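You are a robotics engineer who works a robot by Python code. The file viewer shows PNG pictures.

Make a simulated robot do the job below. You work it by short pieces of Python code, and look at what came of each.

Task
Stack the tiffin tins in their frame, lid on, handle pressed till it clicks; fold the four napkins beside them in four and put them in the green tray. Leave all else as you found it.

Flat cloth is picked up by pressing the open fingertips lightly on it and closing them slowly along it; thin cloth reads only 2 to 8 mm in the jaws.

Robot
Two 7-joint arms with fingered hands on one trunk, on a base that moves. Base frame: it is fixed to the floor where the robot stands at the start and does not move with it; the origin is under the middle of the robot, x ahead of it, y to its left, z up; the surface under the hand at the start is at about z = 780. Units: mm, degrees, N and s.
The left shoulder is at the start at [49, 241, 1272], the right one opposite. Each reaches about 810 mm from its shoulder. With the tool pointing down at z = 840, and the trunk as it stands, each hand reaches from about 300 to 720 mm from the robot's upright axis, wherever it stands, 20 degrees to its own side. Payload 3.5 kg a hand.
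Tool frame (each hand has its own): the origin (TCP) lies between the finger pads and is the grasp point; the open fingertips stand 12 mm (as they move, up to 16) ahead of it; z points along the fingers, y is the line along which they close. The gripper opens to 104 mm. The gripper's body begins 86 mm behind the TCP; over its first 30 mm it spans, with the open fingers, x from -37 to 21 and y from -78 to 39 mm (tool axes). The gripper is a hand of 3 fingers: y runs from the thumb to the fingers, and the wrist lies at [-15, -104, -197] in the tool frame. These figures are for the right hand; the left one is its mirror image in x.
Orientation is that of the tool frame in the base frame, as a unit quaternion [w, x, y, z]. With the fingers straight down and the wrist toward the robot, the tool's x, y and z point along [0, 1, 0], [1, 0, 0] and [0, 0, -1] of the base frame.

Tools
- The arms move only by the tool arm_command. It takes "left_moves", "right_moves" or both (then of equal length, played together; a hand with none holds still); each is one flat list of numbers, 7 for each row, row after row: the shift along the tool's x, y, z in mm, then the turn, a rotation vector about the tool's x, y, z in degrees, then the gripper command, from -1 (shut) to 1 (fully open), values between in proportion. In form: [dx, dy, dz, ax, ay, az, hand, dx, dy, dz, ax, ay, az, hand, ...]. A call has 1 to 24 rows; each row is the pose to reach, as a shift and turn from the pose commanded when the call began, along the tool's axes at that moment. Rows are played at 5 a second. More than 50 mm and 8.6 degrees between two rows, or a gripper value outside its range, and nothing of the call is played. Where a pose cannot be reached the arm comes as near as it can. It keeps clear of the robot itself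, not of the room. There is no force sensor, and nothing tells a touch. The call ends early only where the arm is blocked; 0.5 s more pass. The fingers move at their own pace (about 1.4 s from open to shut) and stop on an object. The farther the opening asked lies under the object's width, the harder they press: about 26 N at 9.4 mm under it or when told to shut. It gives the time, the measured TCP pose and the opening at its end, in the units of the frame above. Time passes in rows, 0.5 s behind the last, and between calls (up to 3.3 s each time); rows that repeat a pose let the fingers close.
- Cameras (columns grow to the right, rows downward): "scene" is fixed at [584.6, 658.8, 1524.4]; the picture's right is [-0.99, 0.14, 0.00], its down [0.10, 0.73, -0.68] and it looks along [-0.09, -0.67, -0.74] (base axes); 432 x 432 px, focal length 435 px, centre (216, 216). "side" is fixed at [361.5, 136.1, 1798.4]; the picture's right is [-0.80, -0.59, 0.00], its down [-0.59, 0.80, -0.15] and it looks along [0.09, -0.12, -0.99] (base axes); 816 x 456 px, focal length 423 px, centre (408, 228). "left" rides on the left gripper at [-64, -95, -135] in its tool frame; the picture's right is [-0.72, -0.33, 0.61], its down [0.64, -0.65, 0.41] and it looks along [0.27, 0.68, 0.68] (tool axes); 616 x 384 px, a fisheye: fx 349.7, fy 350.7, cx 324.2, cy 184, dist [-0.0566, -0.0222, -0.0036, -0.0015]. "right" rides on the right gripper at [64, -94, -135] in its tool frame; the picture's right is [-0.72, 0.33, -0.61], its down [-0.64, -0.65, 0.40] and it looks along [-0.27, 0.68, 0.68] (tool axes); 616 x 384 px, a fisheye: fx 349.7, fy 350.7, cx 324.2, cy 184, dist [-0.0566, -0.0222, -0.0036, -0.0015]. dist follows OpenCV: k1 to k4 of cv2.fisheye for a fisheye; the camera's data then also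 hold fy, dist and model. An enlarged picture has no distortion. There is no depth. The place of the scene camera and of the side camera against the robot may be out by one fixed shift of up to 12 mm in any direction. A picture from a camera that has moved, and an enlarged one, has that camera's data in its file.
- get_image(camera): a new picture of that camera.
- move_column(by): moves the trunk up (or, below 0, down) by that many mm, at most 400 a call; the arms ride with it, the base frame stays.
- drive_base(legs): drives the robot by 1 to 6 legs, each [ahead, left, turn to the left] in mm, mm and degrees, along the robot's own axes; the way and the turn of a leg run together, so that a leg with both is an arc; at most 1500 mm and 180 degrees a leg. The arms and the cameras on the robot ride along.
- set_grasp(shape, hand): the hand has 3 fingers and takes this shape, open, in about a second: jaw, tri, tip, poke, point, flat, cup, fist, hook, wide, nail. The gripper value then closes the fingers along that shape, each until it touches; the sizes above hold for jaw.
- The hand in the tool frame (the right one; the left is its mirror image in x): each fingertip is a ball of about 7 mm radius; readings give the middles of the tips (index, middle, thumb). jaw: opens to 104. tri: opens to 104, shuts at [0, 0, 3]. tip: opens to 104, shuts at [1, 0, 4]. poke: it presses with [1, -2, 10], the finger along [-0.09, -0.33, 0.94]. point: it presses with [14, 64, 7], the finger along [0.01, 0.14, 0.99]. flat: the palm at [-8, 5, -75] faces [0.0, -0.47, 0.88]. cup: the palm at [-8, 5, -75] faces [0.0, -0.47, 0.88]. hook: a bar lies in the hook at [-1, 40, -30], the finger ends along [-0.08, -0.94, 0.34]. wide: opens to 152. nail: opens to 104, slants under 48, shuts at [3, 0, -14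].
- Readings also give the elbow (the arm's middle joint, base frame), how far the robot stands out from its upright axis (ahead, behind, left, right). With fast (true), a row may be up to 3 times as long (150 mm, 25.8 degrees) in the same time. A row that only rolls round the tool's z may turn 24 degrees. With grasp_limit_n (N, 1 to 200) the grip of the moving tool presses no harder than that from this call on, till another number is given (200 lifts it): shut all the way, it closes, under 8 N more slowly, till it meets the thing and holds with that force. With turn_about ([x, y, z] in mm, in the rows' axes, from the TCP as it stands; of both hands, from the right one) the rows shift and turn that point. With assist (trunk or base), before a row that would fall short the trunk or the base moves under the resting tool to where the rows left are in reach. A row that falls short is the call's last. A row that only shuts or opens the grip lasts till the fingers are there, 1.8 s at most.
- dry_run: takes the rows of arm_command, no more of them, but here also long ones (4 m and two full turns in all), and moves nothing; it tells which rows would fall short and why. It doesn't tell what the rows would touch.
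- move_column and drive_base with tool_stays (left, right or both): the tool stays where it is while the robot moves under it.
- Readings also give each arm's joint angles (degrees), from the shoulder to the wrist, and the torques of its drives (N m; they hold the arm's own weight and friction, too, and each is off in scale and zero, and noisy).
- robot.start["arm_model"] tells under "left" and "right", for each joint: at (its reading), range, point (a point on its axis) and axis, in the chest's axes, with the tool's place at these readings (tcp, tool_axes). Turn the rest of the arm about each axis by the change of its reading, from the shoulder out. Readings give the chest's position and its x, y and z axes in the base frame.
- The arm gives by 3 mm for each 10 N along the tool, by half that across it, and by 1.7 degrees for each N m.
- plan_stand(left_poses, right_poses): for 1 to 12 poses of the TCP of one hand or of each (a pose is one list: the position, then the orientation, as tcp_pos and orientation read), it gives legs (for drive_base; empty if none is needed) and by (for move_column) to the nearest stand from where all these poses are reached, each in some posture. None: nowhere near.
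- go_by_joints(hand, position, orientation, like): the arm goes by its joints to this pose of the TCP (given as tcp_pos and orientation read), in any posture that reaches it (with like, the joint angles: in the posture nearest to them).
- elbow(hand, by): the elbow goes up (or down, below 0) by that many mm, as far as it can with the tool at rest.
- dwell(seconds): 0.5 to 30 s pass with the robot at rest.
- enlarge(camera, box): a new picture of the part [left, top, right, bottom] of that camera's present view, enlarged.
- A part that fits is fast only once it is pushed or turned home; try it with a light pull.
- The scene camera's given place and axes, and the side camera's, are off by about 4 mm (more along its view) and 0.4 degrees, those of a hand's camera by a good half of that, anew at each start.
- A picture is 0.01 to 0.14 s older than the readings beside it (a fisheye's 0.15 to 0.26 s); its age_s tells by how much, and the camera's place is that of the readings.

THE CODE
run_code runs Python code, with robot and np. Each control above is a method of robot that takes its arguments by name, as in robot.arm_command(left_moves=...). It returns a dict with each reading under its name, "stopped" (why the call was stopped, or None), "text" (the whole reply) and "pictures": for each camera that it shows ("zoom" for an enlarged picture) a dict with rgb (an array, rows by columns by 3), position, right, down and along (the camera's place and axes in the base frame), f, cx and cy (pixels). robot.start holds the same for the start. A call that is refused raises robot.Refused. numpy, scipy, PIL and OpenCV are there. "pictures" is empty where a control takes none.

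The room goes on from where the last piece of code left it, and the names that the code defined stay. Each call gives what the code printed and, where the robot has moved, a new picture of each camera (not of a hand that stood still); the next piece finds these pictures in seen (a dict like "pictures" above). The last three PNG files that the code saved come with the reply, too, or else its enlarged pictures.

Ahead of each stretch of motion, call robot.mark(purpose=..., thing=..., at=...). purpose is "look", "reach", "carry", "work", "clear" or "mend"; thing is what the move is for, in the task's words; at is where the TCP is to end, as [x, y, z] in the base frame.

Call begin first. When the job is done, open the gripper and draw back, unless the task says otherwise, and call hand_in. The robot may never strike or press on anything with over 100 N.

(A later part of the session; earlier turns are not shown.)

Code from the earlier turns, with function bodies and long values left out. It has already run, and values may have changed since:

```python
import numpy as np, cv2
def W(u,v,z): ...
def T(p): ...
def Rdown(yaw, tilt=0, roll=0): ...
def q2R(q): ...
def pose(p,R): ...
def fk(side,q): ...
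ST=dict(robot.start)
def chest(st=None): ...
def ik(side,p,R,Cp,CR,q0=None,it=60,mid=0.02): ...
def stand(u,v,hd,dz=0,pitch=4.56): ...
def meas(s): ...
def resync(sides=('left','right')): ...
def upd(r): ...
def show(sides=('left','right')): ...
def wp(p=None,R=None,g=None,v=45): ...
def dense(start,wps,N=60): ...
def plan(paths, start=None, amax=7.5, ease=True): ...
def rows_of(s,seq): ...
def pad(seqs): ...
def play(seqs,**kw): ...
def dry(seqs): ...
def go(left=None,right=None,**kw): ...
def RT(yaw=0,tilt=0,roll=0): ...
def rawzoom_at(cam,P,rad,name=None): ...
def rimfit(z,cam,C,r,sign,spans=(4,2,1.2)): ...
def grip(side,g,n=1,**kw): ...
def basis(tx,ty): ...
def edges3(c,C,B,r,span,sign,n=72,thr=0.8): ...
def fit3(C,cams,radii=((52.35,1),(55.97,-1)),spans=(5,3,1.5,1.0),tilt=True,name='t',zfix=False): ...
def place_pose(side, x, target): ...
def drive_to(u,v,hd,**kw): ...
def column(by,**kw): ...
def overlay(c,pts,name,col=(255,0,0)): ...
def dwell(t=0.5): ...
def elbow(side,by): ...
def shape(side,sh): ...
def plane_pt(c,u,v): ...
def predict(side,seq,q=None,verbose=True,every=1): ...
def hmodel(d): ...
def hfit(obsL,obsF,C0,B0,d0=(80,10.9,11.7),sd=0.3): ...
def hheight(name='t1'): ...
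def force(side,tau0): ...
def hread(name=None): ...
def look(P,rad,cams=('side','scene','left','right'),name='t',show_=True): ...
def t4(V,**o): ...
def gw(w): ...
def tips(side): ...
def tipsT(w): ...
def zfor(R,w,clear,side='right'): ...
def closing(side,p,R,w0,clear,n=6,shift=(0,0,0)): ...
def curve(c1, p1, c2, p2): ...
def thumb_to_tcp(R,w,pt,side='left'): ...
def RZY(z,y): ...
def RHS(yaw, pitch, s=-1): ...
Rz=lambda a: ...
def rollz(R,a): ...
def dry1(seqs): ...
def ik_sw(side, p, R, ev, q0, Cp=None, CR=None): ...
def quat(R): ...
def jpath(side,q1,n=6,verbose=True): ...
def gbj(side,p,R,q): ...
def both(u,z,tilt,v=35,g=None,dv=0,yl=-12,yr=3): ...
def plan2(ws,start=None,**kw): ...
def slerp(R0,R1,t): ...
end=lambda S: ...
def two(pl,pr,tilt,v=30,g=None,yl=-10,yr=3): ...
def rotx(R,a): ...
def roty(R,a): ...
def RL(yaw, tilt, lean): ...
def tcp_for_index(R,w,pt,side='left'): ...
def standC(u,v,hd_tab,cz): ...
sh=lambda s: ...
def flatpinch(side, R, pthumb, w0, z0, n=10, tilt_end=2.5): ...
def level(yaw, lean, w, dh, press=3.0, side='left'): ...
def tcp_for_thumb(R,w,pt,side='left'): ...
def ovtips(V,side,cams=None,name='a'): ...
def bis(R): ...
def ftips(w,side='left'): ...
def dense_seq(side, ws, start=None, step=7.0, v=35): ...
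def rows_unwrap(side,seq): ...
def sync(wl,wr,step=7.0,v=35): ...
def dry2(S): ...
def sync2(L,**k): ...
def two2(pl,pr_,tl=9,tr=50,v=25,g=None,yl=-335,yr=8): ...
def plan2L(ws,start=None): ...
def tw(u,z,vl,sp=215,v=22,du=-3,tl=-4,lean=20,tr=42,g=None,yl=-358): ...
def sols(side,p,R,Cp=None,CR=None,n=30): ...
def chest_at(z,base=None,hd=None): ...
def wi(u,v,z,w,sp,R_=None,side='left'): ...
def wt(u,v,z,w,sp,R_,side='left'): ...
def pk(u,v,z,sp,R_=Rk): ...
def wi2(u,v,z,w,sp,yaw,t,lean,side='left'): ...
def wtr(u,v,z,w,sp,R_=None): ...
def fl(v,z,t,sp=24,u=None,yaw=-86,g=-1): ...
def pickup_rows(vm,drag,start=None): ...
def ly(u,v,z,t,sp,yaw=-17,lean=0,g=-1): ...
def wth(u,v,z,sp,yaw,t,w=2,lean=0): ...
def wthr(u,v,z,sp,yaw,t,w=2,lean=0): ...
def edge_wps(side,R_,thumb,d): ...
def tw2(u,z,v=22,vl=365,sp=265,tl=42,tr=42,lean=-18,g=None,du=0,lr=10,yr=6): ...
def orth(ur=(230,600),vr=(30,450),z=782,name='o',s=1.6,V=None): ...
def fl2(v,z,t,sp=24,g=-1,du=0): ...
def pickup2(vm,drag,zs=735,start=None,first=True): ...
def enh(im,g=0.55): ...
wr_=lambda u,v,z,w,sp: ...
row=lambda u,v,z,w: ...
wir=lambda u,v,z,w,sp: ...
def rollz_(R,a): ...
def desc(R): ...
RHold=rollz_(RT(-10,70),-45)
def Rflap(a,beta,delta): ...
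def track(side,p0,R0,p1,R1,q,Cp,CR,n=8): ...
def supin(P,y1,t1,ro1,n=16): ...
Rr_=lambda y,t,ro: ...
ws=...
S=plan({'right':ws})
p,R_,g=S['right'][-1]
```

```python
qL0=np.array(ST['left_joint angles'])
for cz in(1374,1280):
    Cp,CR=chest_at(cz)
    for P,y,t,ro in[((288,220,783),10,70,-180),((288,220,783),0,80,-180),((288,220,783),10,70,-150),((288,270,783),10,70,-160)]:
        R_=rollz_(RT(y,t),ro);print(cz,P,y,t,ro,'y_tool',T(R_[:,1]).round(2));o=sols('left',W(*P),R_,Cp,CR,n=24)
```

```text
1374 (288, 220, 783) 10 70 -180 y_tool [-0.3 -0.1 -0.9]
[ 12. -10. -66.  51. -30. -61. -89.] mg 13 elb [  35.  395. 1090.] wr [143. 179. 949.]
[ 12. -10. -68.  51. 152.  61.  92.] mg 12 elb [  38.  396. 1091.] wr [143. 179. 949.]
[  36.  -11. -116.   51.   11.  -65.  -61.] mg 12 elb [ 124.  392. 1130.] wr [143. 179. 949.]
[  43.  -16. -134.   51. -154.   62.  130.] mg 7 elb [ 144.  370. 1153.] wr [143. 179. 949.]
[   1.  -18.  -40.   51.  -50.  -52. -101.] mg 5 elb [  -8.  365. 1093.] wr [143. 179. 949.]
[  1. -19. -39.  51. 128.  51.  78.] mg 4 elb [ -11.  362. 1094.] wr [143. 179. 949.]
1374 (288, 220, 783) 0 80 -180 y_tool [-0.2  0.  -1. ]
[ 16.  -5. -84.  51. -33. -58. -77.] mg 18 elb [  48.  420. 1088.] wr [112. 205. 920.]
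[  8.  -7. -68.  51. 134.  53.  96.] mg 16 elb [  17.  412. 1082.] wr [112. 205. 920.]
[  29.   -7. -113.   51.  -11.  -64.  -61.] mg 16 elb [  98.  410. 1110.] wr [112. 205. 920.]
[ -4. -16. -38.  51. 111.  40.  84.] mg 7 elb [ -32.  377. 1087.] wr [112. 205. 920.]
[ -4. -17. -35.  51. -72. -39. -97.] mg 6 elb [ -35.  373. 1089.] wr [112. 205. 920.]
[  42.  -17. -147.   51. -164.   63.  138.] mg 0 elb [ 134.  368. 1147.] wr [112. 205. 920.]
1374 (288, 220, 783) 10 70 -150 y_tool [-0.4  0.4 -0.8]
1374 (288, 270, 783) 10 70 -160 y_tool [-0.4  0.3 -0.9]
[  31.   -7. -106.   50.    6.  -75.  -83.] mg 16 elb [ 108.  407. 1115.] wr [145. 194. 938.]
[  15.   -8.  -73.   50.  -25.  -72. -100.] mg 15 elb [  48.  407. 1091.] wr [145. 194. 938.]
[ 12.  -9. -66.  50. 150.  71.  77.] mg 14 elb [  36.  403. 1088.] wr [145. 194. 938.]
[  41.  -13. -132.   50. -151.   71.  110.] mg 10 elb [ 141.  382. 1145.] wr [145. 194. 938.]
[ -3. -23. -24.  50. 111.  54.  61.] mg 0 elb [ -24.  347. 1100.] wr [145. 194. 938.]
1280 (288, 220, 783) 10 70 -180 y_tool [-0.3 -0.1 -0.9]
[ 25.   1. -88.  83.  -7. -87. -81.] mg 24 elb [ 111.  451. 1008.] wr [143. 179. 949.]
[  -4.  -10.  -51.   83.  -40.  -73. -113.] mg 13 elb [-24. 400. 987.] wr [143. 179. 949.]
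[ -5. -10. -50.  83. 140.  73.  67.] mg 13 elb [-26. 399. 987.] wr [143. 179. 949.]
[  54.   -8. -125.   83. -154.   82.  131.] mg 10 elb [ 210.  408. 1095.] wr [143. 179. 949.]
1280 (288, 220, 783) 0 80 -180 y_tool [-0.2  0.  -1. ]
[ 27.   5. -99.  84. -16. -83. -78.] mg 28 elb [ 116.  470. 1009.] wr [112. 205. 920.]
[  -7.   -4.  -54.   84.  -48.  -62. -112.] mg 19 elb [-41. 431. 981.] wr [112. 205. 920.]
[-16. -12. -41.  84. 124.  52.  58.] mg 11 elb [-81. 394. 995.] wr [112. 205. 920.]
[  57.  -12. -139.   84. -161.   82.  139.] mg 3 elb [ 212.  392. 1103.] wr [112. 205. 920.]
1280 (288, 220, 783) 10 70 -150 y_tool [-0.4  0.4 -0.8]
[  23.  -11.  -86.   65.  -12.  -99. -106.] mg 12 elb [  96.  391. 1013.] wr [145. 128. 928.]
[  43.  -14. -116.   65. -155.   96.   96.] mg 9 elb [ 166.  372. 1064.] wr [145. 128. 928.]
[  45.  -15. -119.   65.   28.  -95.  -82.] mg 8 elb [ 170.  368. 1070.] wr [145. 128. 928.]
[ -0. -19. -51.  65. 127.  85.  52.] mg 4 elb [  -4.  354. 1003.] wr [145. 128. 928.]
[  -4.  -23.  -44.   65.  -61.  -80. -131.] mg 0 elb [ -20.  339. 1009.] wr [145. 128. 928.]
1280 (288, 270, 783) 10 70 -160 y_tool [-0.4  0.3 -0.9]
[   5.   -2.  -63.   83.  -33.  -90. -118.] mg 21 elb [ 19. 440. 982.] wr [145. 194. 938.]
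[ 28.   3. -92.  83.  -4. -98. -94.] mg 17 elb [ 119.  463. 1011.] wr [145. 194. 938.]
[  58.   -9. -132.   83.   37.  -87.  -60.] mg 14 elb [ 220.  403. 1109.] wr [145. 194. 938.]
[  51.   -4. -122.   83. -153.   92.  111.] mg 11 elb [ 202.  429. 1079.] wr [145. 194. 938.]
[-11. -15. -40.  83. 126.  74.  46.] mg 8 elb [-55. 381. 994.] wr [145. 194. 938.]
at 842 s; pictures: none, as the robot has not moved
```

```python
Cp,CR=chest()
q=np.array(ST['right_joint angles']);P=W(400,170,1195);p0=meas('right')[0]
for s in np.linspace(0,1,7)[1:]:
    q,e,mg,pts=ik('right',p0+(P-p0)*s,Rr_(-5+5*s,74-14*s,-140-10*s),Cp,CR,q0=q)
print('hang',round(e,1),round(mg),q.round(),T(pts[3]).round(),T(pts[5]).round())
for s in np.linspace(0,1,15)[1:]:
    R_=Rr_(6*s,60-18*s,-150-210*s);Pp=P+(W(350,115,1075)-P)*s
    q,e,mg,pts=ik('right',Pp,R_,Cp,CR,q0=q);print(round(-150-210*s),desc(R_),round(e,1),round(mg),q.round(),T(pts[3]).round(),T(pts[5]).round())
for u,z in[(300,1062),(274,1062),(276,1034),(341,1011),(385,983),(425,934),(465,895),(521,873),(410,857),(330,806)]:
    q,e,mg,pts=ik('right',W(u,115,z),RL(6,42,10),Cp,CR,q0=q);print(u,z,round(e,1),round(mg),q.round(),T(pts[3]).round(),T(pts[5]).round())
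```

```text
hang 0.0 20 [ 65.  24. -58. 118.  53. -95. -84.] [ 216. -113. 1256.] [ 278.  131. 1378.]
-165 (23, 153, -56) 0.0 15 [  70.   23.  -64.  115.   56. -100.  -92.] [ 228. -102. 1275.] [ 282.  153. 1378.]
-180 (0, -179, -57) 0.0 14 [  79.   21.  -76.  112.   61. -101.  -98.] [ 241.  -95. 1313.] [ 283.  176. 1372.]
-195 (-21, -153, -53) 0.0 14 [  87.   19.  -87.  110.   66. -101. -104.] [ 250.  -81. 1350.] [ 279.  197. 1360.]
-210 (-35, -133, -45) 0.0 14 [  94.   15.  -98.  109.   69. -101. -111.] [ 256.  -61. 1380.] [ 270.  216. 1342.]
-225 (-44, -119, -35) 0.0 14 [  99.   10. -107.  109.   71. -101. -117.] [ 258.  -37. 1403.] [ 258.  230. 1320.]
-240 (-48, -107, -23) 0.0 15 [ 103.    5. -116.  109.   71. -100. -124.] [ 257.  -11. 1421.] [ 242.  238. 1295.]
-255 (-50, -97, -12) 0.0 15 [ 106.   -0. -124.  111.   69. -100. -131.] [ 254.   14. 1432.] [ 224.  240. 1269.]
-270 (-50, -87, 0) 0.0 15 [ 108.   -5. -131.  113.   66. -100. -136.] [ 250.   38. 1438.] [ 205.  233. 1242.]
-285 (-47, -76, 11) 0.0 11 [ 108.   -8. -136.  116.   60. -103. -143.] [ 249.   52. 1433.] [ 187.  220. 1218.]
-300 (-43, -64, 22) 0.0 6 [ 106.   -9. -141.  119.   52. -106. -152.] [ 251.   55. 1421.] [ 170.  199. 1196.]
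-315 (-36, -50, 30) 0.0 1 [ 104.  -10. -146.  122.   42. -109. -160.] [ 252.   57. 1413.] [ 156.  173. 1177.]
-330 (-26, -34, 37) 16.2 0 [ 101.   -6. -147.  125.   32. -113. -172.] [ 256.   39. 1398.] [ 143.  157. 1171.]
-345 (-14, -15, 41) 60.8 0 [ 106.  -13. -147.  129.   40. -111. -172.] [ 246.   75. 1423.] [ 123.  164. 1188.]
-360 (0, 6, 42) 99.1 0 [ 117.  -23. -147.  136.   46. -103. -172.] [ 216.  122. 1466.] [ 101.  160. 1214.]
300 1062 95.7 0 [ 112.  -23. -147.  141.   41. -109. -172.] [ 224.  122. 1442.] [  70.  148. 1209.]
274 1062 88.0 0 [ 108.  -23. -147.  143.   41. -115. -172.] [ 228.  122. 1425.] [  52.  141. 1207.]
276 1034 102.3 0 [ 104.  -23. -147.  139.   42. -114. -172.] [ 230.  122. 1407.] [  53.  152. 1193.]
341 1011 132.9 0 [  99.  -14. -147.  128.   35. -112. -172.] [ 249.   77. 1384.] [ 100.  169. 1166.]
385 983 98.9 0 [  73.   30. -147.   85.  -64.  -68. -172.] [ 203. -147. 1265.] [ 248.  -46. 1008.]
425 934 74.4 0 [  65.   20. -147.   67.  -56.  -69. -172.] [ 204.  -99. 1222.] [267. -21. 961.]
465 895 49.3 0 [  58.   11. -147.   47.  -50.  -63. -172.] [ 191.  -54. 1185.] [292.   3. 930.]
521 873 16.6 0 [  48.   -1. -147.   16.  -45.  -48. -172.] [ 159.   11. 1147.] [329.  39. 926.]
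410 857 52.0 0 [  47.    9. -147.   40.  -51.  -71. -172.] [ 153.  -40. 1143.] [232.   7. 879.]
330 806 40.4 0 [  20.   -4. -147.    2.  -48.  -70. -172.] [  30.   32. 1081.] [133.  41. 821.]
at 842 s; pictures: none, as the robot has not moved
```

```python
robot.mark(purpose='work',thing='brown napkin',at=W(300,215,1000).tolist())
ws=[wp(W(290,295,850),Rr_(-5,68,-100),-1,18),wp(W(295,265,925),Rr_(-6,60,-50),-1,20),wp(W(300,215,1000),Rr_(-8,54,-22),-1,16)]
S=plan({'right':ws})
o=predict('right',S['right'],every=4)
if dry2(S):
    play(S);show(('right',))
    V=look(W(370,240,860),170)
```

```text
r 0 [287. 303. 810.] e 0.0 mg 23 elb [  54.   20. 1087.] wr [118. 255. 948.] frame 343 [ 20.   0. -86.  64. -37. -44. -35.]
r 4 [289. 297. 842.] e 0.0 mg 31 elb [  27.  -19. 1078.] wr [114. 216. 954.] frame 337 [ 14.   8. -78.  74. -59. -34.  -2.]
r 8 [292. 285. 880.] e 0.0 mg 34 elb [   9.  -39. 1076.] wr [101. 197. 957.] frame 326 [ 10.  11. -75.  79. -82. -37.  41.]
r 12 [295. 263. 928.] e 0.0 mg 36 elb [  -9.  -47. 1074.] wr [ 87. 197. 978.] frame 307 [  7.  13. -72.  86. -89. -49.  66.]
r 16 [299. 229. 981.] e 0.0 mg 38 elb [ -33.  -56. 1074.] wr [  82.  194. 1022.] frame 276 [  2.  15. -67.  99. -87. -57.  72.]
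r 18 [ 300.  215. 1000.] e 0.0 mg 38 elb [ -41.  -58. 1074.] wr [  82.  192. 1042.] frame 264 [ -0.  15. -65. 103. -85. -59.  73.]
19 every row is in reach
right uvz [ 300.5  214.3 1002.7] err [ 0.5 -0.7  2.7] rot [ 0.1  0.1 -0.2] w 0.0 q [ -4.  13. -60. 104. -87. -55.  71.] elb [ -59.  -48. 1073.]
t 846.4 base [-72.7 235.6] 14.4 chest [ -58.3  234.8 1373.4] stopped None
views ['side', 'scene', 'right']
at 846 s; pictures: scene, right, side, t_f.png, t_h.png
```

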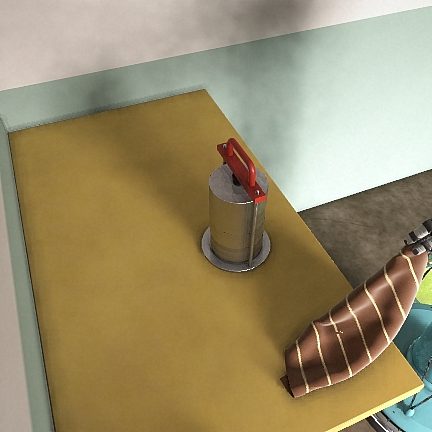

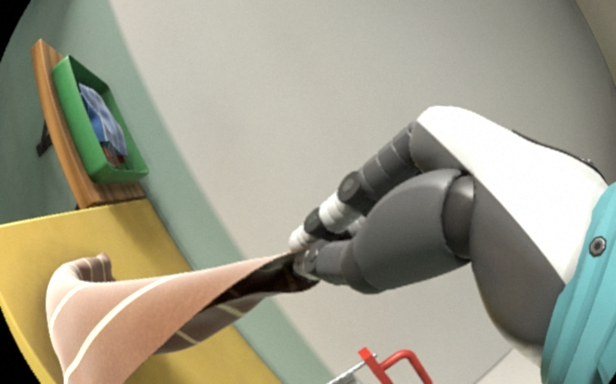

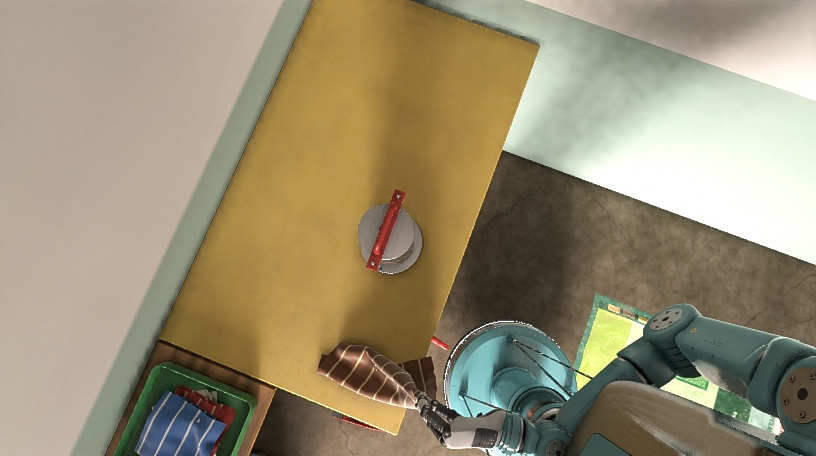

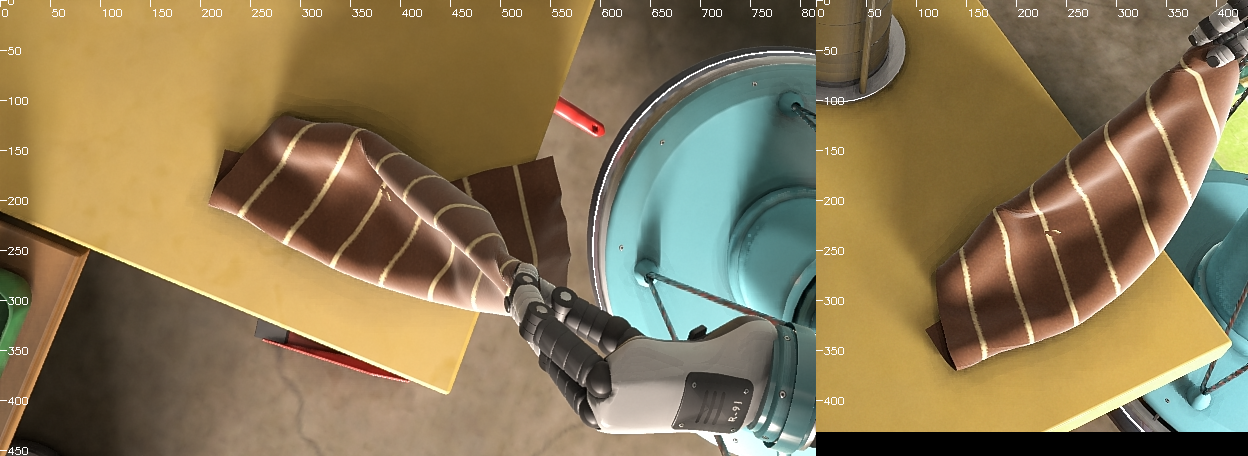

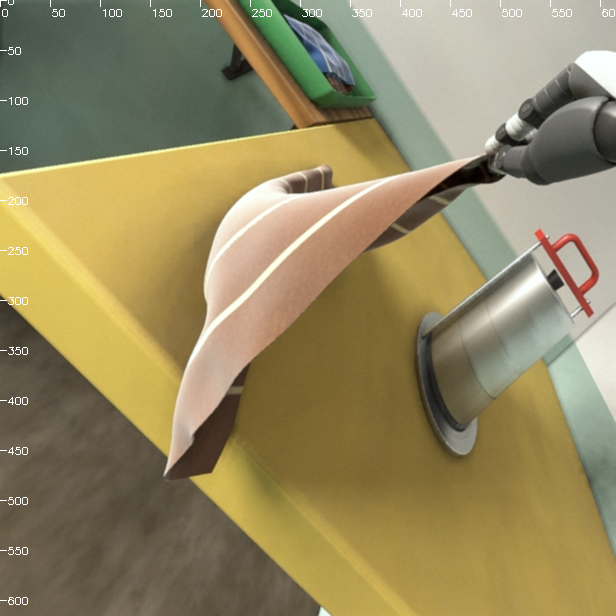

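```python
V=look(W(280,200,800),85,('side','right','scene'))
```

```text
views ['side', 'right', 'scene']
at 846 s; pictures: t_f.png, t_h.png
```

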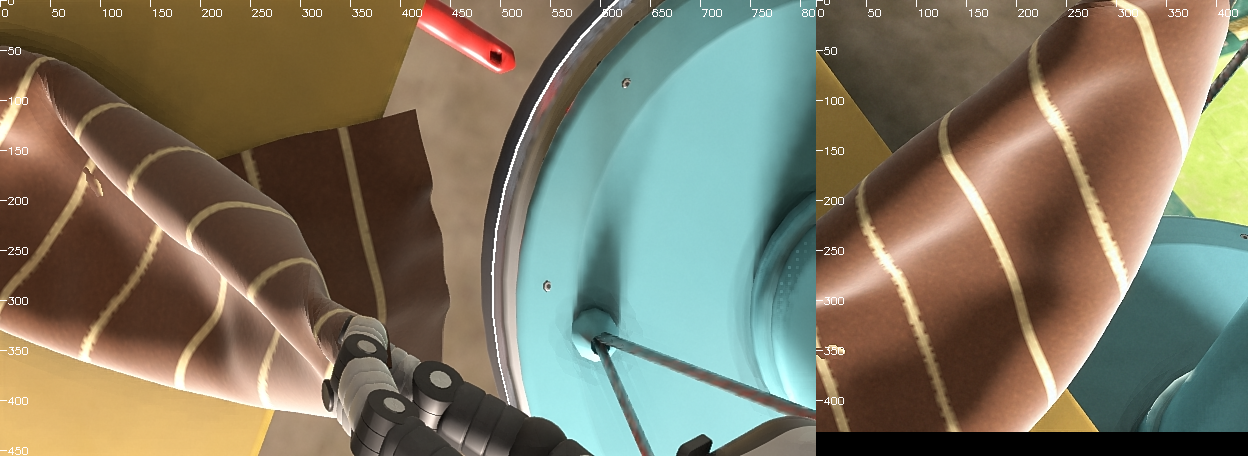

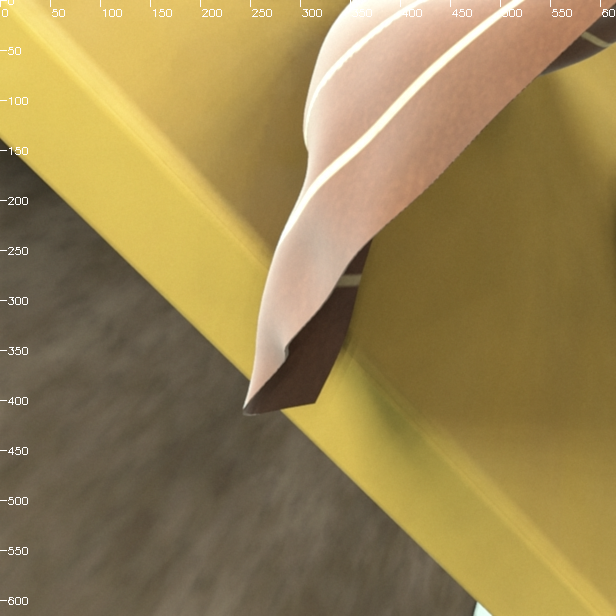

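```python
print('tip',t4(V,side=(415,110),right=(315,403)))
print('s1',t4(V,side=(343,127),right=(359,281)),'s2',t4(V,side=(247,152),right=(359,281)))
hs=[(415,110),(424,150),(433,180),(431,200),(440,230),(443,260),(450,300),(446,330),(441,362)]
curve(V['right'],[(280,410),(245,413),(270,378),(288,350),(310,318),(345,265),(380,230),(430,185)],V['side'],hs)
print(meas('right')[0],T(V['right']['position']))
```

```text
tip (array([290.1, 160.8, 775.6]), array([1., 1.]))
s1 (array([315.4, 177.1, 780.3]), array([0.7, 0.7])) s2 (array([337.9, 186.4, 767.7]), array([18.9, 18.9]))
(280, 410) [286.3 168.1 772. ] 0.0
(245, 413) [278.1 179.8 777. ] 0.0
(270, 378) [275.2 185.9 791.5] 0.0
(288, 350) [273.  191.2 802.5] 0.0
(310, 318) [268.8 197.6 817.3] 0.0
(345, 265) [264.6 206.9 837.7] 0.0
(380, 230) [262.9 210.3 851.9] 0.0
(430, 185) [263.8 212.7 868.7] 0.0
[ 233.8  285.6 1002.7] [128.1 263.4 992.1]
at 846 s; pictures: none, as the robot has not moved
```

```python
def body(side,p,R,pts):
    sx=1 if side=='right' else -1
    segs=[(pts[3],pts[5],48),(pts[5],p+R@[0,-20,-100],50),(p+R@[0,-15,-100],p,25),(pts[5],p+R@[64*sx,-94,-135],24),(pts[1],pts[3],60)]
    return [(a+(b-a)*t,r) for a,b,r in segs for t in np.linspace(0,1,10)]
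def gap(bl,br): return min(np.linalg.norm(a-b)-r1-r2 for a,r1 in bl for b,r2 in br)
qR0=np.array(ST['right_joint angles']);qL0=np.array(ST['left_joint angles'])
for cz in(1374,1300):
  Cp,CR=chest_at(cz)
  Rs={}
  for PA,RA_ in[((305,320,1035),Rr_(15,58,-30)),((305,320,1035),Rr_(35,60,-40))]:
    q,e,mg,pts=track('right',meas('right')[0]+[0,0,cz-1374],meas('right')[1],W(*PA),RA_,qR0,Cp,CR,3)
    print(cz,'R',PA,desc(RA_),round(e,1),round(mg),q.round(),T(pts[3]).round(),T(pts[5]).round());Rs[desc(RA_)]=body('right',W(*PA),RA_,pts)
  for PB,y,t,ro in[((285,295,805),5,65,-60),((285,295,805),5,65,-90),((285,295,805),5,65,-120),((285,295,805),-10,65,-90),((285,295,805),20,65,-110)]:
    R_=Rr_(y,t,ro)
    q,e,mg,pts=track('left',meas('left')[0]+[0,0,cz-1374],meas('left')[1],W(*PB),R_,qL0,Cp,CR,5)
    print('   L',y,t,ro,round(e,1),round(mg),q.round(),T(pts[3]).round(),T(pts[5]).round(),[round(gap(body('left',W(*PB),R_,pts),b)) for b in Rs.values()])
```

```text
1374 R (305, 320, 1035) (39, 62, 47) 0.0 37 [  7.  14. -67. 104. -74. -35.  60.] [   6.  -54. 1079.] [ 118.  202. 1069.]
1374 R (305, 320, 1035) (48, 94, 42) 0.0 39 [ 20.  26. -70. 105. -78. -10.  71.] [  63. -114. 1111.] [ 181.  137. 1073.]
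   L 5 65 -60 28.2 1 [ 10. -22. -62.  11. 102.  88.  17.] [  25.  340. 1110.] [ 81. 215. 866.] [12, 58]
   L 5 65 -90 12.0 0 [ 17. -23. -90.  14. 147.  87.  38.] [  40.  330. 1119.] [107. 185. 889.] [-11, 24]
   L 5 65 -120 67.5 0 [-16. -23. -16.  78. -69. -56. 172.] [ -84.  351. 1102.] [148. 246. 986.] [-46, -29]
   L -10 65 -90 0.0 8 [  0. -15. -43.  34.  86.  73.  26.] [ -12.  377. 1089.] [ 84. 224. 875.] [30, 37]
   L 20 65 -110 94.6 0 [-10. -23. -20.  74. -70. -72. 172.] [ -60.  349. 1100.] [168. 223. 997.] [-56, -60]
1300 R (305, 320, 1035) (39, 62, 47) 0.0 25 [ 11.  15. -70. 119. -56. -44.  40.] [  34.  -58. 1009.] [ 118.  202. 1069.]
1300 R (305, 320, 1035) (48, 94, 42) 0.0 24 [ 34.  31. -81. 120. -43. -25.  47.] [ 126. -137. 1076.] [ 181.  137. 1073.]
   L 5 65 -60 0.0 8 [ -3. -15. -48.  44.  81.  91.  -2.] [ -19.  377. 1014.] [ 87. 194. 829.] [61, 93]
   L 5 65 -90 33.6 0 [-14. -18. -35.  73. -90. -78. 172.] [ -70.  368. 1021.] [117. 190. 913.] [34, 33]
   L 5 65 -120 45.7 0 [-21. -23. -25.  90. -73. -67. 172.] [ -98.  347. 1036.] [143. 223. 966.] [-13, -26]
   L -10 65 -90 19.4 0 [-17.  -9. -39.  79. -90. -67. 172.] [ -89.  411. 1011.] [ 91. 229. 898.] [49, 37]
   L 20 65 -110 69.6 0 [-13. -23. -29.  84. -75. -84. 172.] [ -64.  345. 1030.] [165. 195. 972.] [-17, -38]
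at 846 s; pictures: none, as the robot has not moved
```

```python
RA=Rr_(35,60,-40);RLh=Rr_(-20,64,-80)
robot.mark(purpose='reach',thing='brown napkin',at=W(205,405,840).tolist())
S=plan({'left':[wp(W(330,540,1040),Rr_(-18,54,-15),gw(44),30),wp(W(250,500,910),Rr_(-20,60,-55),gw(44),30),wp(W(205,410,842),RLh,gw(44),24)],
        'right':[wp(W(305,270,1008),Rr_(5,56,-28),-1,30),wp(W(315,340,1016),Rr_(22,58,-35),-1,30),wp(W(328,392,1024),RA,-1,24)]})
oL=predict('left',S['left'],every=4);oR=predict('right',S['right'],every=4)
print([round(gap(body('left',*S['left'][i][:2],oL[i][3]),body('right',*S['right'][i][:2],oR[i][3]))) for i in range(len(oL))])
dry2(S)
```

```text
l 0 [ 366.  499. 1121.] e 0.0 mg 10 elb [-124.  519. 1087.] wr [ 146.  512. 1160.] frame 508 [-21.   8.   5. 134.   2. -22.   9.]
l 4 [ 322.  539. 1025.] e 0.0 mg 31 elb [-160.  616. 1136.] wr [ 107.  596. 1055.] frame 546 [-33.  27.   5. 113.  18.  12.  22.]
l 8 [267. 513. 935.] e 0.0 mg 31 elb [-190.  523. 1118.] wr [ 45. 526. 967.] frame 540 [-35.   9.   2. 100.  24.  24.  25.]
l 12 [224. 458. 870.] e 0.0 mg 19 elb [-191.  455. 1114.] wr [  6. 439. 916.] frame 509 [-35.  -4.  -2.  87.  29.  33.  31.]
l 15 [205. 410. 842.] e 0.0 mg 15 elb [-183.  429. 1113.] wr [ -9. 381. 899.] frame 478 [-33.  -8.  -7.  79.  36.  39.  31.]
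r 0 [ 301.  223. 1001.] e 0.0 mg 36 elb [ -54.  -51. 1073.] wr [  83.  191. 1043.] frame 270 [ -3.  13. -61. 104. -87. -53.  71.]
r 4 [ 306.  278. 1009.] e 0.0 mg 38 elb [ -20.  -60. 1075.] wr [ 105.  189. 1049.] frame 312 [  4.  15. -64. 103. -81. -40.  65.]
r 8 [ 312.  325. 1014.] e 0.0 mg 38 elb [  19.  -60. 1081.] wr [ 136.  193. 1054.] frame 345 [ 12.  15. -67. 100. -74. -29.  61.]
r 12 [ 322.  369. 1020.] e 0.0 mg 36 elb [  62.  -51. 1092.] wr [ 178.  202. 1059.] frame 329 [ 20.  13. -70.  95. -72. -17.  63.]
r 15 [ 328.  392. 1024.] e 0.0 mg 33 elb [  74.  -36. 1095.] wr [ 205.  209. 1062.] frame 315 [ 23.  10. -68.  90. -78.  -7.  68.]
[152, 165, 178, 185, 181, 171, 159, 148, 136, 124, 115, 107, 99, 95, 94, 95]
16 every row is in reach
at 846 s; pictures: scene, side
```

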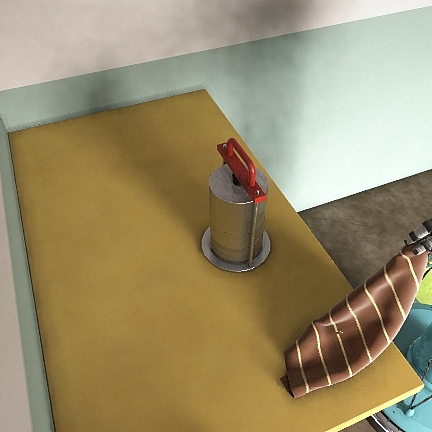

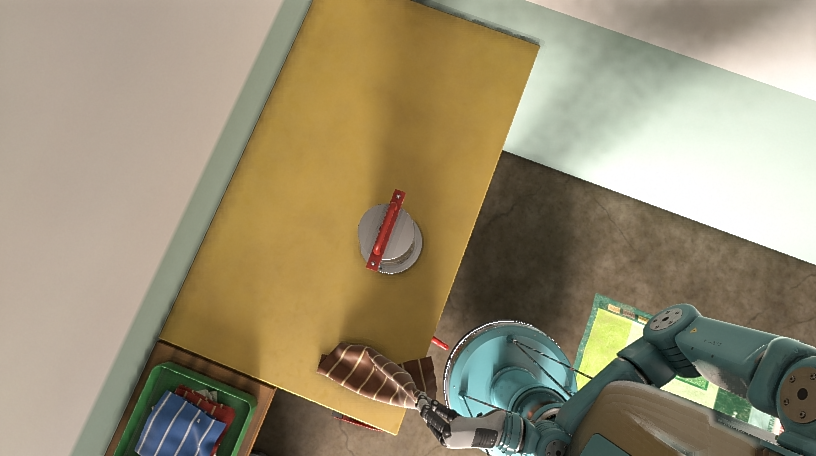

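```python
RA=Rr_(30,60,-40)
S=plan({'left':[wp(W(330,540,1040),Rr_(-18,54,-15),gw(44),30),wp(W(255,490,910),Rr_(-20,60,-55),gw(44),30),wp(W(215,395,842),RLh,gw(44),24)],
        'right':[wp(W(303,265,1008),Rr_(5,56,-28),-1,30),wp(W(308,322,1015),Rr_(19,58,-35),-1,30),wp(W(315,366,1022),RA,-1,24)]})
if dry2(S):
    play(S);show()
    V=look(W(320,320,830),130)
```

```text
16 every row is in reach
left uvz [215.4 394.8 842.9] err [ 0.4 -0.2  0.9] rot [ 0.  -0.2  0.3] w 43.2 q [-30.  -5. -15.  78.  48.  44.  22.] elb [-171.  445. 1104.]
right uvz [ 315.   365.5 1024.8] err [-0.  -0.5  2.8] rot [ 0.   0.5 -0.1] w 0.0 q [ 21.  15. -71.  97. -69. -16.  59.] elb [  65.  -60. 1094.]
t 850.0 base [-72.7 235.6] 14.4 chest [ -58.3  235.  1373.3] stopped None
views ['side', 'scene', 'left', 'right']
at 851 s; pictures: scene, right, left, side, t_f.png, t_h.png
```

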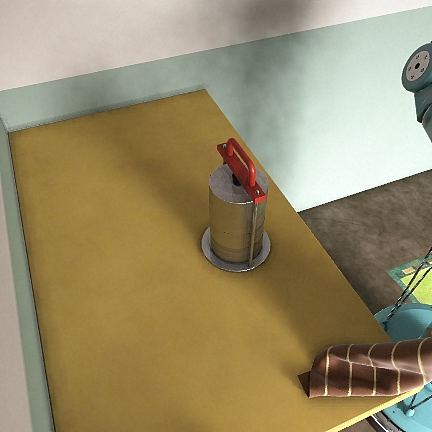

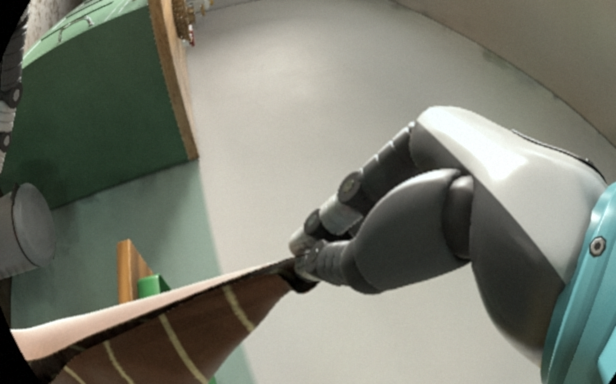

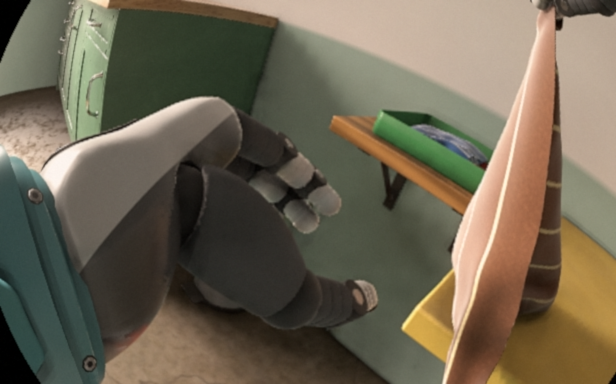

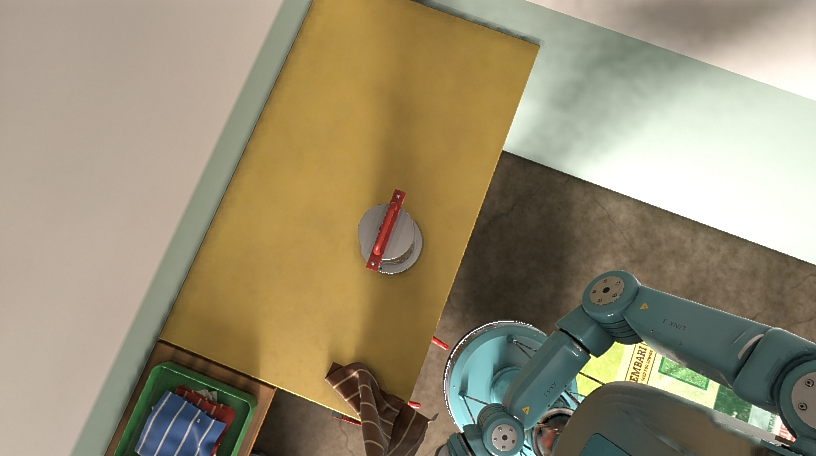

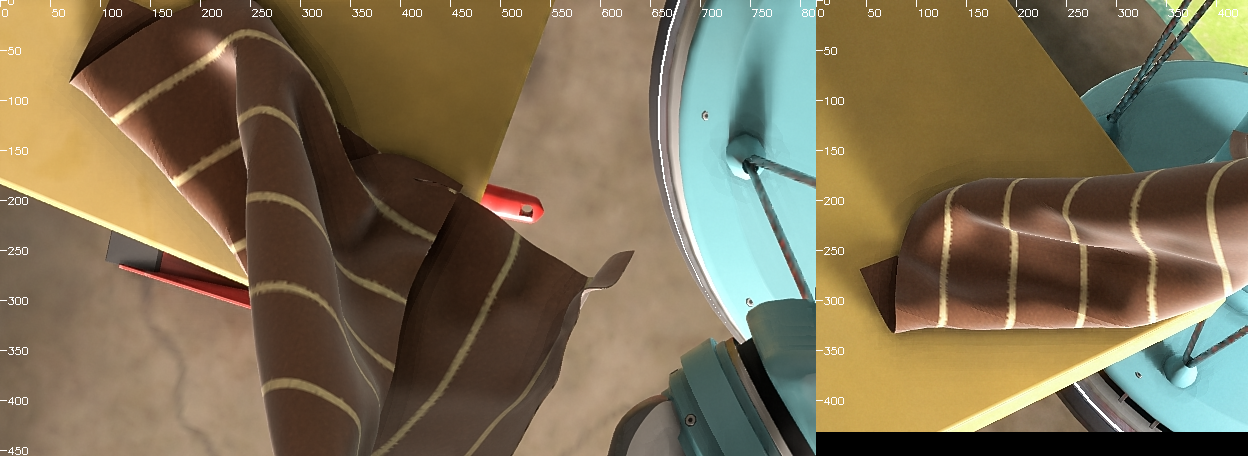

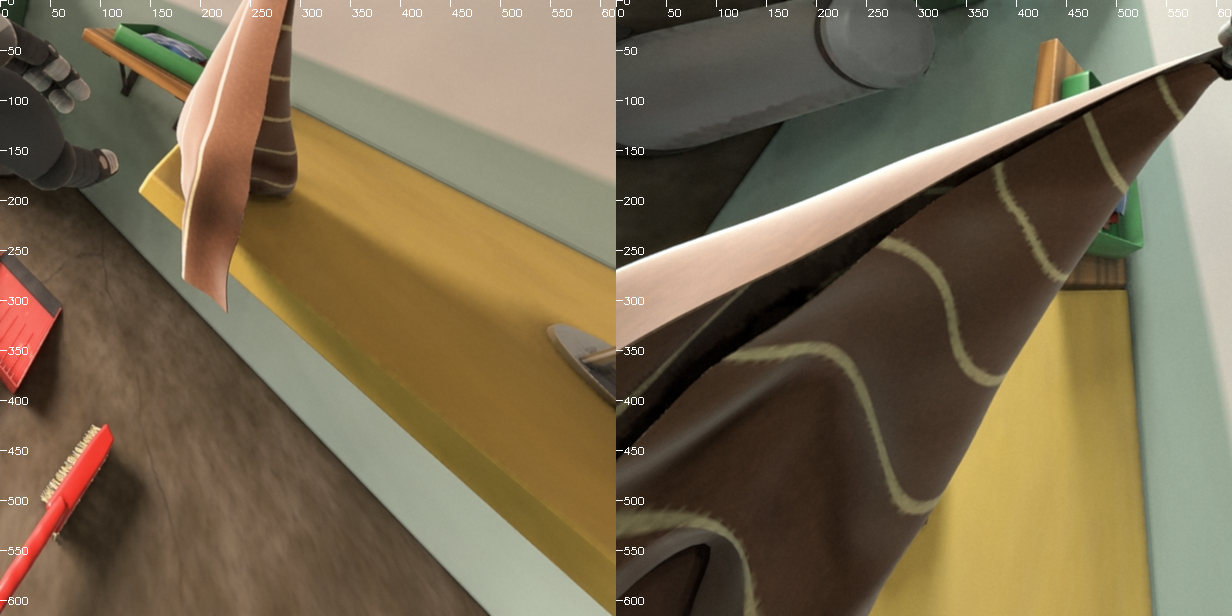

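```python
print('tip',t4(V,side=(634,251),left=(227,312)));print('s1',t4(V,side=(587,278),left=(184,278)))
V=look(W(255,295,790),60,('side','left'))
```

```text
tip (array([230.4, 271. , 793.9]), array([0., 0.]))
s1 (array([243.3, 293.4, 775.9]), array([1., 1.]))
views ['side', 'left']
at 851 s; pictures: t_f.png, t_h.png
```

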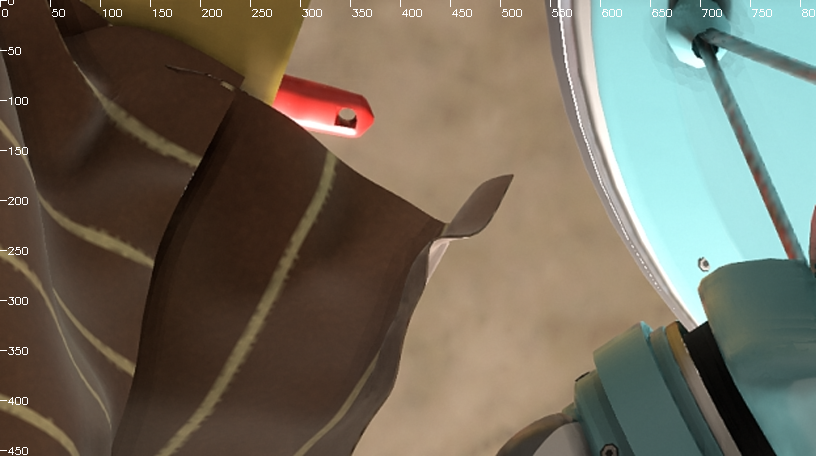

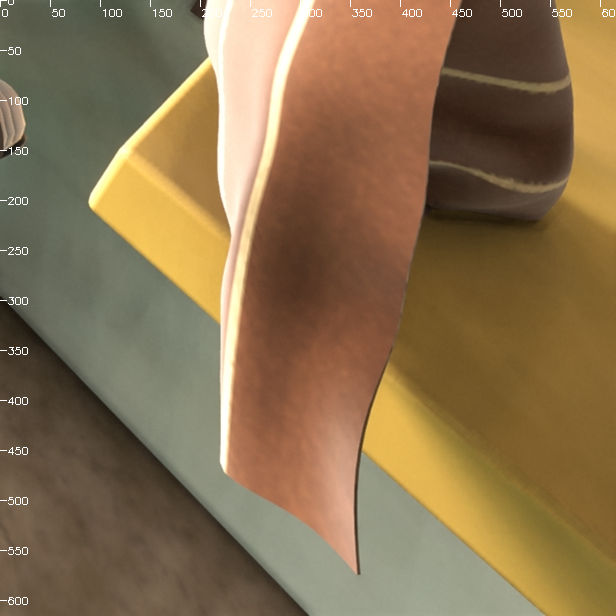

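```python
print('tip',t4(V,side=(513,175),left=(359,574)));print('s1',t4(V,side=(443,225),left=(224,470)))
print('hem');curve(V['left'],[(358,520),(360,470),(372,405),(398,325),(420,240),(430,150),(442,60)],V['side'],[(513,175),(503,200),(490,224),(478,236),(445,240),(430,243),(422,265),(400,305),(380,350),(345,395),(300,450)])
print('s1');curve(V['left'],[(226,420),(232,330),(245,230),(268,130)],V['side'],[(443,225),(440,245),(432,265),(420,290),(400,330),(370,375),(335,420),(300,452)])
print('side edge');curve(V['left'],[(260,492),(300,518),(330,545)],V['side'],[(443,225),(465,200),(490,180),(513,175)])
print(T(V['left']['position']).round())
```

```text
tip (array([232.2, 270.1, 792. ]), array([0.2, 0.2]))
s1 (array([243.3, 293.6, 775. ]), array([1., 1.]))
hem
(358, 520) [233.9 275.3 800.3] 0.0
(360, 470) [236.2 279.8 808. ] 0.0
(372, 405) [241.6 283.8 817.6] 0.1
(398, 325) [253.3 286.6 828.3] 0.0
(420, 240) [256.6 292.9 845.5] 0.1
(430, 150) [260.5 300.6 861.4] 0.1
(442, 60) [265.  308.3 877.4] 0.1
s1
(226, 420) [244.1 298.3 785.2] 0.0
(232, 330) [248.  307.7 802.8] 0.0
(245, 230) [253.4 317.2 822.6] 0.0
(268, 130) [260.3 325.  843.1] 0.0
side edge
(260, 492) [241.4 286.1 779.4] 0.1
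(300, 518) [239.1 279.3 784.6] 0.1
(330, 545) [236.3 274.2 787.8] 0.0
[ 85. 331. 943.]
at 851 s; pictures: none, as the robot has not moved
```

```python
qR0=np.array(ST['right_joint angles']);qL0=np.array(ST['left_joint angles'])
nrm=W(-0.88,0.48,0.09);PB=(247,299,799)
for cz in(1374,1300):
    Cp,CR=chest_at(cz)
    q,e,mg,ptsR=ik('right',*meas('right'),Cp,CR,q0=qR0);bR=body('right',*meas('right'),ptsR);res=[]
    for y in(-10,0,10,20,30):
        for t in(55,70):
            for ro in(-70,-90,-110,-130):
                R_=Rr_(y,t,ro);q,e,mg,pts=ik('left',W(*PB),R_,Cp,CR,q0=qL0,it=40)
                if e<1.5: res.append((round(np.degrees(np.arccos(R_[:,1]@nrm))),y,t,ro,round(mg),q.round(),T(pts[3]).round(),T(pts[5]).round(),round(gap(body('left',W(*PB),R_,pts),bR))))
    print(cz)
    for r_ in sorted(res,key=lambda r:r[0])[:7]: print(r_)
```

```text
1374
(36, 20, 55, -110, 0, array([ 15., -23., -61.,  26., 146.,  91.,  42.]), array([  46.,  333., 1119.]), array([142., 151., 930.]), 0)
(37, 30, 55, -130, 0, array([ 11., -23., -40.,  39., 138.,  89.,  52.]), array([  35.,  340., 1112.]), array([180., 156., 958.]), -24)
(39, 20, 55, -130, 2, array([  2., -21., -35.,  50., 126.,  84.,  40.]), array([  -5.,  350., 1100.]), array([156., 170., 958.]), -4)
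(44, 10, 55, -110, 2, array([  0., -21., -39.,  44., 113.,  83.,  26.]), array([ -13.,  353., 1098.]), array([118., 171., 930.]), 22)
(44, 10, 55, -130, 5, array([ -4., -18., -36.,  59., 122.,  79.,  30.]), array([ -34.,  367., 1091.]), array([135., 188., 958.]), -4)
(48, 20, 70, -130, 0, array([  9., -23., -51.,  28., 128.,  84.,  66.]), array([  25.,  336., 1112.]), array([121., 158., 919.]), 8)
(50, 0, 55, -130, 8, array([-10., -15., -34.,  66., 119.,  72.,  20.]), array([ -62.,  380., 1088.]), array([117., 209., 958.]), -12)
1300
(28, 30, 55, -110, 0, array([  2., -23., -42.,  56., 124., 106.,  27.]), array([   7.,  339., 1031.]), array([169., 135., 930.]), 14)
(31, 30, 55, -90, 0, array([  9., -23., -53.,  43., 128., 111.,  20.]), array([  32.,  336., 1037.]), array([152., 123., 900.]), 20)
(33, 30, 70, -110, 0, array([ 14., -23., -66.,  35., 143., 110.,  53.]), array([  50.,  332., 1043.]), array([144., 121., 887.]), 15)
(36, 20, 55, -110, 3, array([ -4., -20., -43.,  65., 116., 100.,  18.]), array([ -26.,  355., 1022.]), array([142., 151., 930.]), 31)
(37, 30, 55, -130, 2, array([ -2., -21., -38.,  69., 128., 102.,  36.]), array([ -12.,  349., 1025.]), array([180., 156., 958.]), -1)
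(39, 20, 55, -130, 4, array([ -7., -19., -39.,  76., 124.,  96.,  26.]), array([ -40.,  361., 1020.]), array([156., 170., 958.]), 5)
(41, 20, 55, -90, 2, array([ -4., -21., -43.,  55., 106., 101.,   8.]), array([ -22.,  347., 1026.]), array([123., 143., 900.]), 52)
at 851 s; pictures: none, as the robot has not moved
```

```python
bR=body('right',*meas('right'),ik('right',*meas('right'),*chest(),q0=qR0)[3])
print('right cam',T(meas('right')[0]+meas('right')[1]@[64,-94,-135]).round())
for y,t,ro in[(-4,62,-92),(-10,62,-92),(-4,62,-80)]:
    RB_=Rr_(y,t,ro)
    S=plan({'left':[wp(W(212,345,828),Rr_((y-20)/2,63,-86),gw(70),18),wp(W(212,301,818),RB_,gw(70),14),wp(W(247,298,799),RB_,gw(70),9)]})
    o=predict('left',S['left'],every=4)
    print([round(gap(body('left',*S['left'][i][:2],o[i][3]),bR)) for i in range(len(o))]);dry2(S)
for p,R_,g in S['left']: print(T(p+ftips((g+1)*52)@R_.T)[[0,2]].round().ravel())
```

```text
right cam [170. 269. 995.]
l 0 [214. 385. 839.] e 0.0 mg 16 elb [-169.  433. 1104.] wr [  1. 350. 898.] frame 452 [-30.  -7. -15.  76.  49.  45.  21.]
l 4 [212. 324. 824.] e 0.0 mg 13 elb [-113.  409. 1088.] wr [ 16. 247. 900.] frame 404 [-18. -10. -36.  62.  78.  70.  15.]
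l 8 [228. 299. 808.] e 0.0 mg 13 elb [ -36.  398. 1080.] wr [ 41. 206. 891.] frame 374 [ -1. -10. -60.  46. 107.  86.  22.]
l 11 [247. 298. 799.] e 0.0 mg 12 elb [  -1.  389. 1084.] wr [ 61. 206. 881.] frame 362 [  7. -11. -71.  37. 121.  88.  28.]
[63, 52, 44, 40, 38, 40, 45, 45, 45, 45, 46, 46]
12 left hand would fall short: row 5, 6, 7, 8, 9, 10, 11, 12 (row 5: the arm would meet the robot's body; short by 13.0 mm and 4.0 degrees; the last pose is in reach with the trunk moved by -50.0 mm; with assist the robot looks for a place from which th
l 0 [214. 385. 839.] e 0.0 mg 16 elb [-169.  435. 1104.] wr [  1. 352. 898.] frame 452 [-30.  -7. -15.  76.  49.  45.  22.]
l 4 [212. 324. 824.] e 0.0 mg 14 elb [-127.  413. 1091.] wr [ 11. 262. 900.] frame 404 [-21.  -9. -32.  65.  72.  63.  15.]
l 8 [227. 299. 808.] e 0.0 mg 14 elb [ -67.  408. 1079.] wr [ 32. 226. 890.] frame 374 [ -8.  -9. -49.  52.  92.  76.  18.]
l 11 [247. 298. 799.] e 0.0 mg 14 elb [ -35.  405. 1078.] wr [ 52. 226. 881.] frame 362 [ -1.  -9. -55.  45. 101.  78.  21.]
[64, 54, 47, 43, 40, 41, 45, 44, 43, 42, 42, 43]
12 left hand would fall short: row 5, 6, 7, 8, 9 (row 5: the arm would meet the robot's body; short by 9.0 mm and 2.0 degrees; the last pose is in reach with the trunk moved by -50.0 mm; with assist the robot looks for a place from which the rows are in
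l 0 [214. 385. 839.] e 0.0 mg 16 elb [-170.  431. 1105.] wr [  2. 349. 900.] frame 452 [-30.  -7. -15.  77.  49.  44.  22.]
l 4 [212. 324. 824.] e 0.0 mg 13 elb [-110.  409. 1087.] wr [ 12. 250. 892.] frame 404 [-17. -10. -36.  59.  74.  71.  14.]
l 8 [227. 299. 808.] e 0.0 mg 11 elb [ -24.  386. 1083.] wr [ 31. 212. 871.] frame 374 [  2. -12. -65.  35. 105.  89.  21.]
l 11 [247. 298. 799.] e 0.0 mg 6 elb [   7.  359. 1096.] wr [ 51. 211. 862.] frame 362 [ 10. -17. -78.  21. 121.  89.  28.]
[61, 49, 43, 42, 47, 57, 69, 69, 69, 69, 69, 69]
12 left hand would fall short: row 4, 5, 6, 7, 8, 9, 10, 11, 12 (row 4: the arm would meet the robot's body; short by 4.0 mm and 1.0 degrees; no clear posture reaches the last pose from here; it does with the base 0.0 mm ahead and -100.0 to the left and
[232. 413. 846. 204. 353. 834.]
[231. 403. 841. 203. 330. 830.]
[229. 390. 836. 204. 310. 826.]
[228. 376. 833. 205. 295. 822.]
[226. 363. 832. 206. 282. 819.]
[225. 350. 831. 208. 268. 815.]
[225. 340. 826. 209. 258. 809.]
[232. 339. 821. 216. 257. 804.]
[240. 338. 818. 224. 256. 800.]
[248. 338. 814. 231. 256. 796.]
[256. 338. 810. 239. 256. 793.]
[260. 338. 809. 243. 256. 791.]
at 851 s; pictures: scene, side
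```

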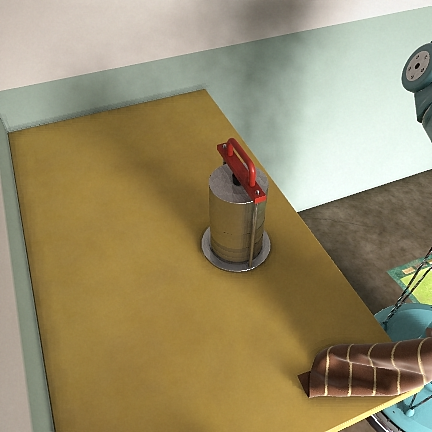

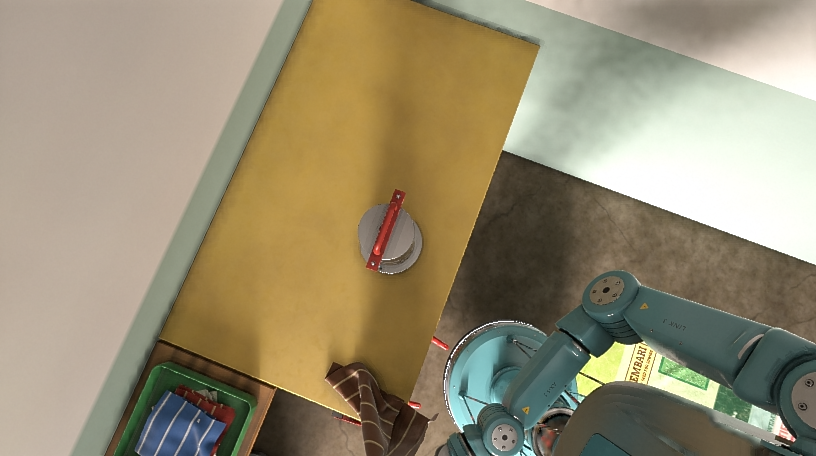

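```python
for y,t,ro in[(-2,54,-95),(4,52,-100),(8,52,-105),(-6,58,-92)]:
    RB_=Rr_(y,t,ro)
    S=plan({'left':[wp(W(228,348,856),Rr_((y-20)/2,(64+t)/2,(ro-80)/2),gw(66),18),wp(W(234,312,850),RB_,gw(66),14),wp(W(246,300,826),RB_,gw(66),10),wp(W(249,298,803),RB_,gw(66),9)]})
    o=predict('left',S['left'],verbose=False)
    print(y,t,ro,round(np.degrees(np.arccos(RB_[:,1]@nrm))),[round(gap(body('left',*S['left'][i][:2],o[i][3]),bR)) for i in range(len(o))],o[-1][0].round());dry2(S)
```

```text
-2 54 -95 61 [56, 31, 9, -7, -16, -16, -8, 0, 7, 15, 22, 28, 32] [  3.  -9. -61.  51. 120.  87.  14.]
13 every row is in reach
4 52 -100 52 [53, 24, -2, -18, -27, -25, -15, -5, 4, 12, 19, 26, 27] [ 10. -10. -68.  49. 138.  94.  20.]
13 left hand would fall short: row 13 (row 13: the arm would meet the robot's body; short by 5.0 mm and 0.0 degrees; no clear posture reaches the last pose from here; it does with the base 0.0 mm ahead and -100.0 to the left; it does with the tool turne
8 52 -105 47 [52, 23, -2, -20, -31, -34, -26, -16, -7, 2, 11, 17, 15, 13] [ 14. -11. -73.  48. 149.  97.  28.]
14 left hand would fall short: row 7, 8, 9, 10, 11, 12, 13, 14 (row 7: the arm would meet the other arm; short by 5.0 mm and 3.0 degrees; no clear posture reaches the last pose from here; it does with the base 0.0 mm ahead and -100.0 to the left; it doe
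-6 58 -92 66 [56, 33, 13, 1, -4, 0, 6, 12, 19, 26, 33, 36] [  0.  -9. -57.  49. 109.  82.  15.]
12 every row is in reach
at 851 s; pictures: scene, side
```

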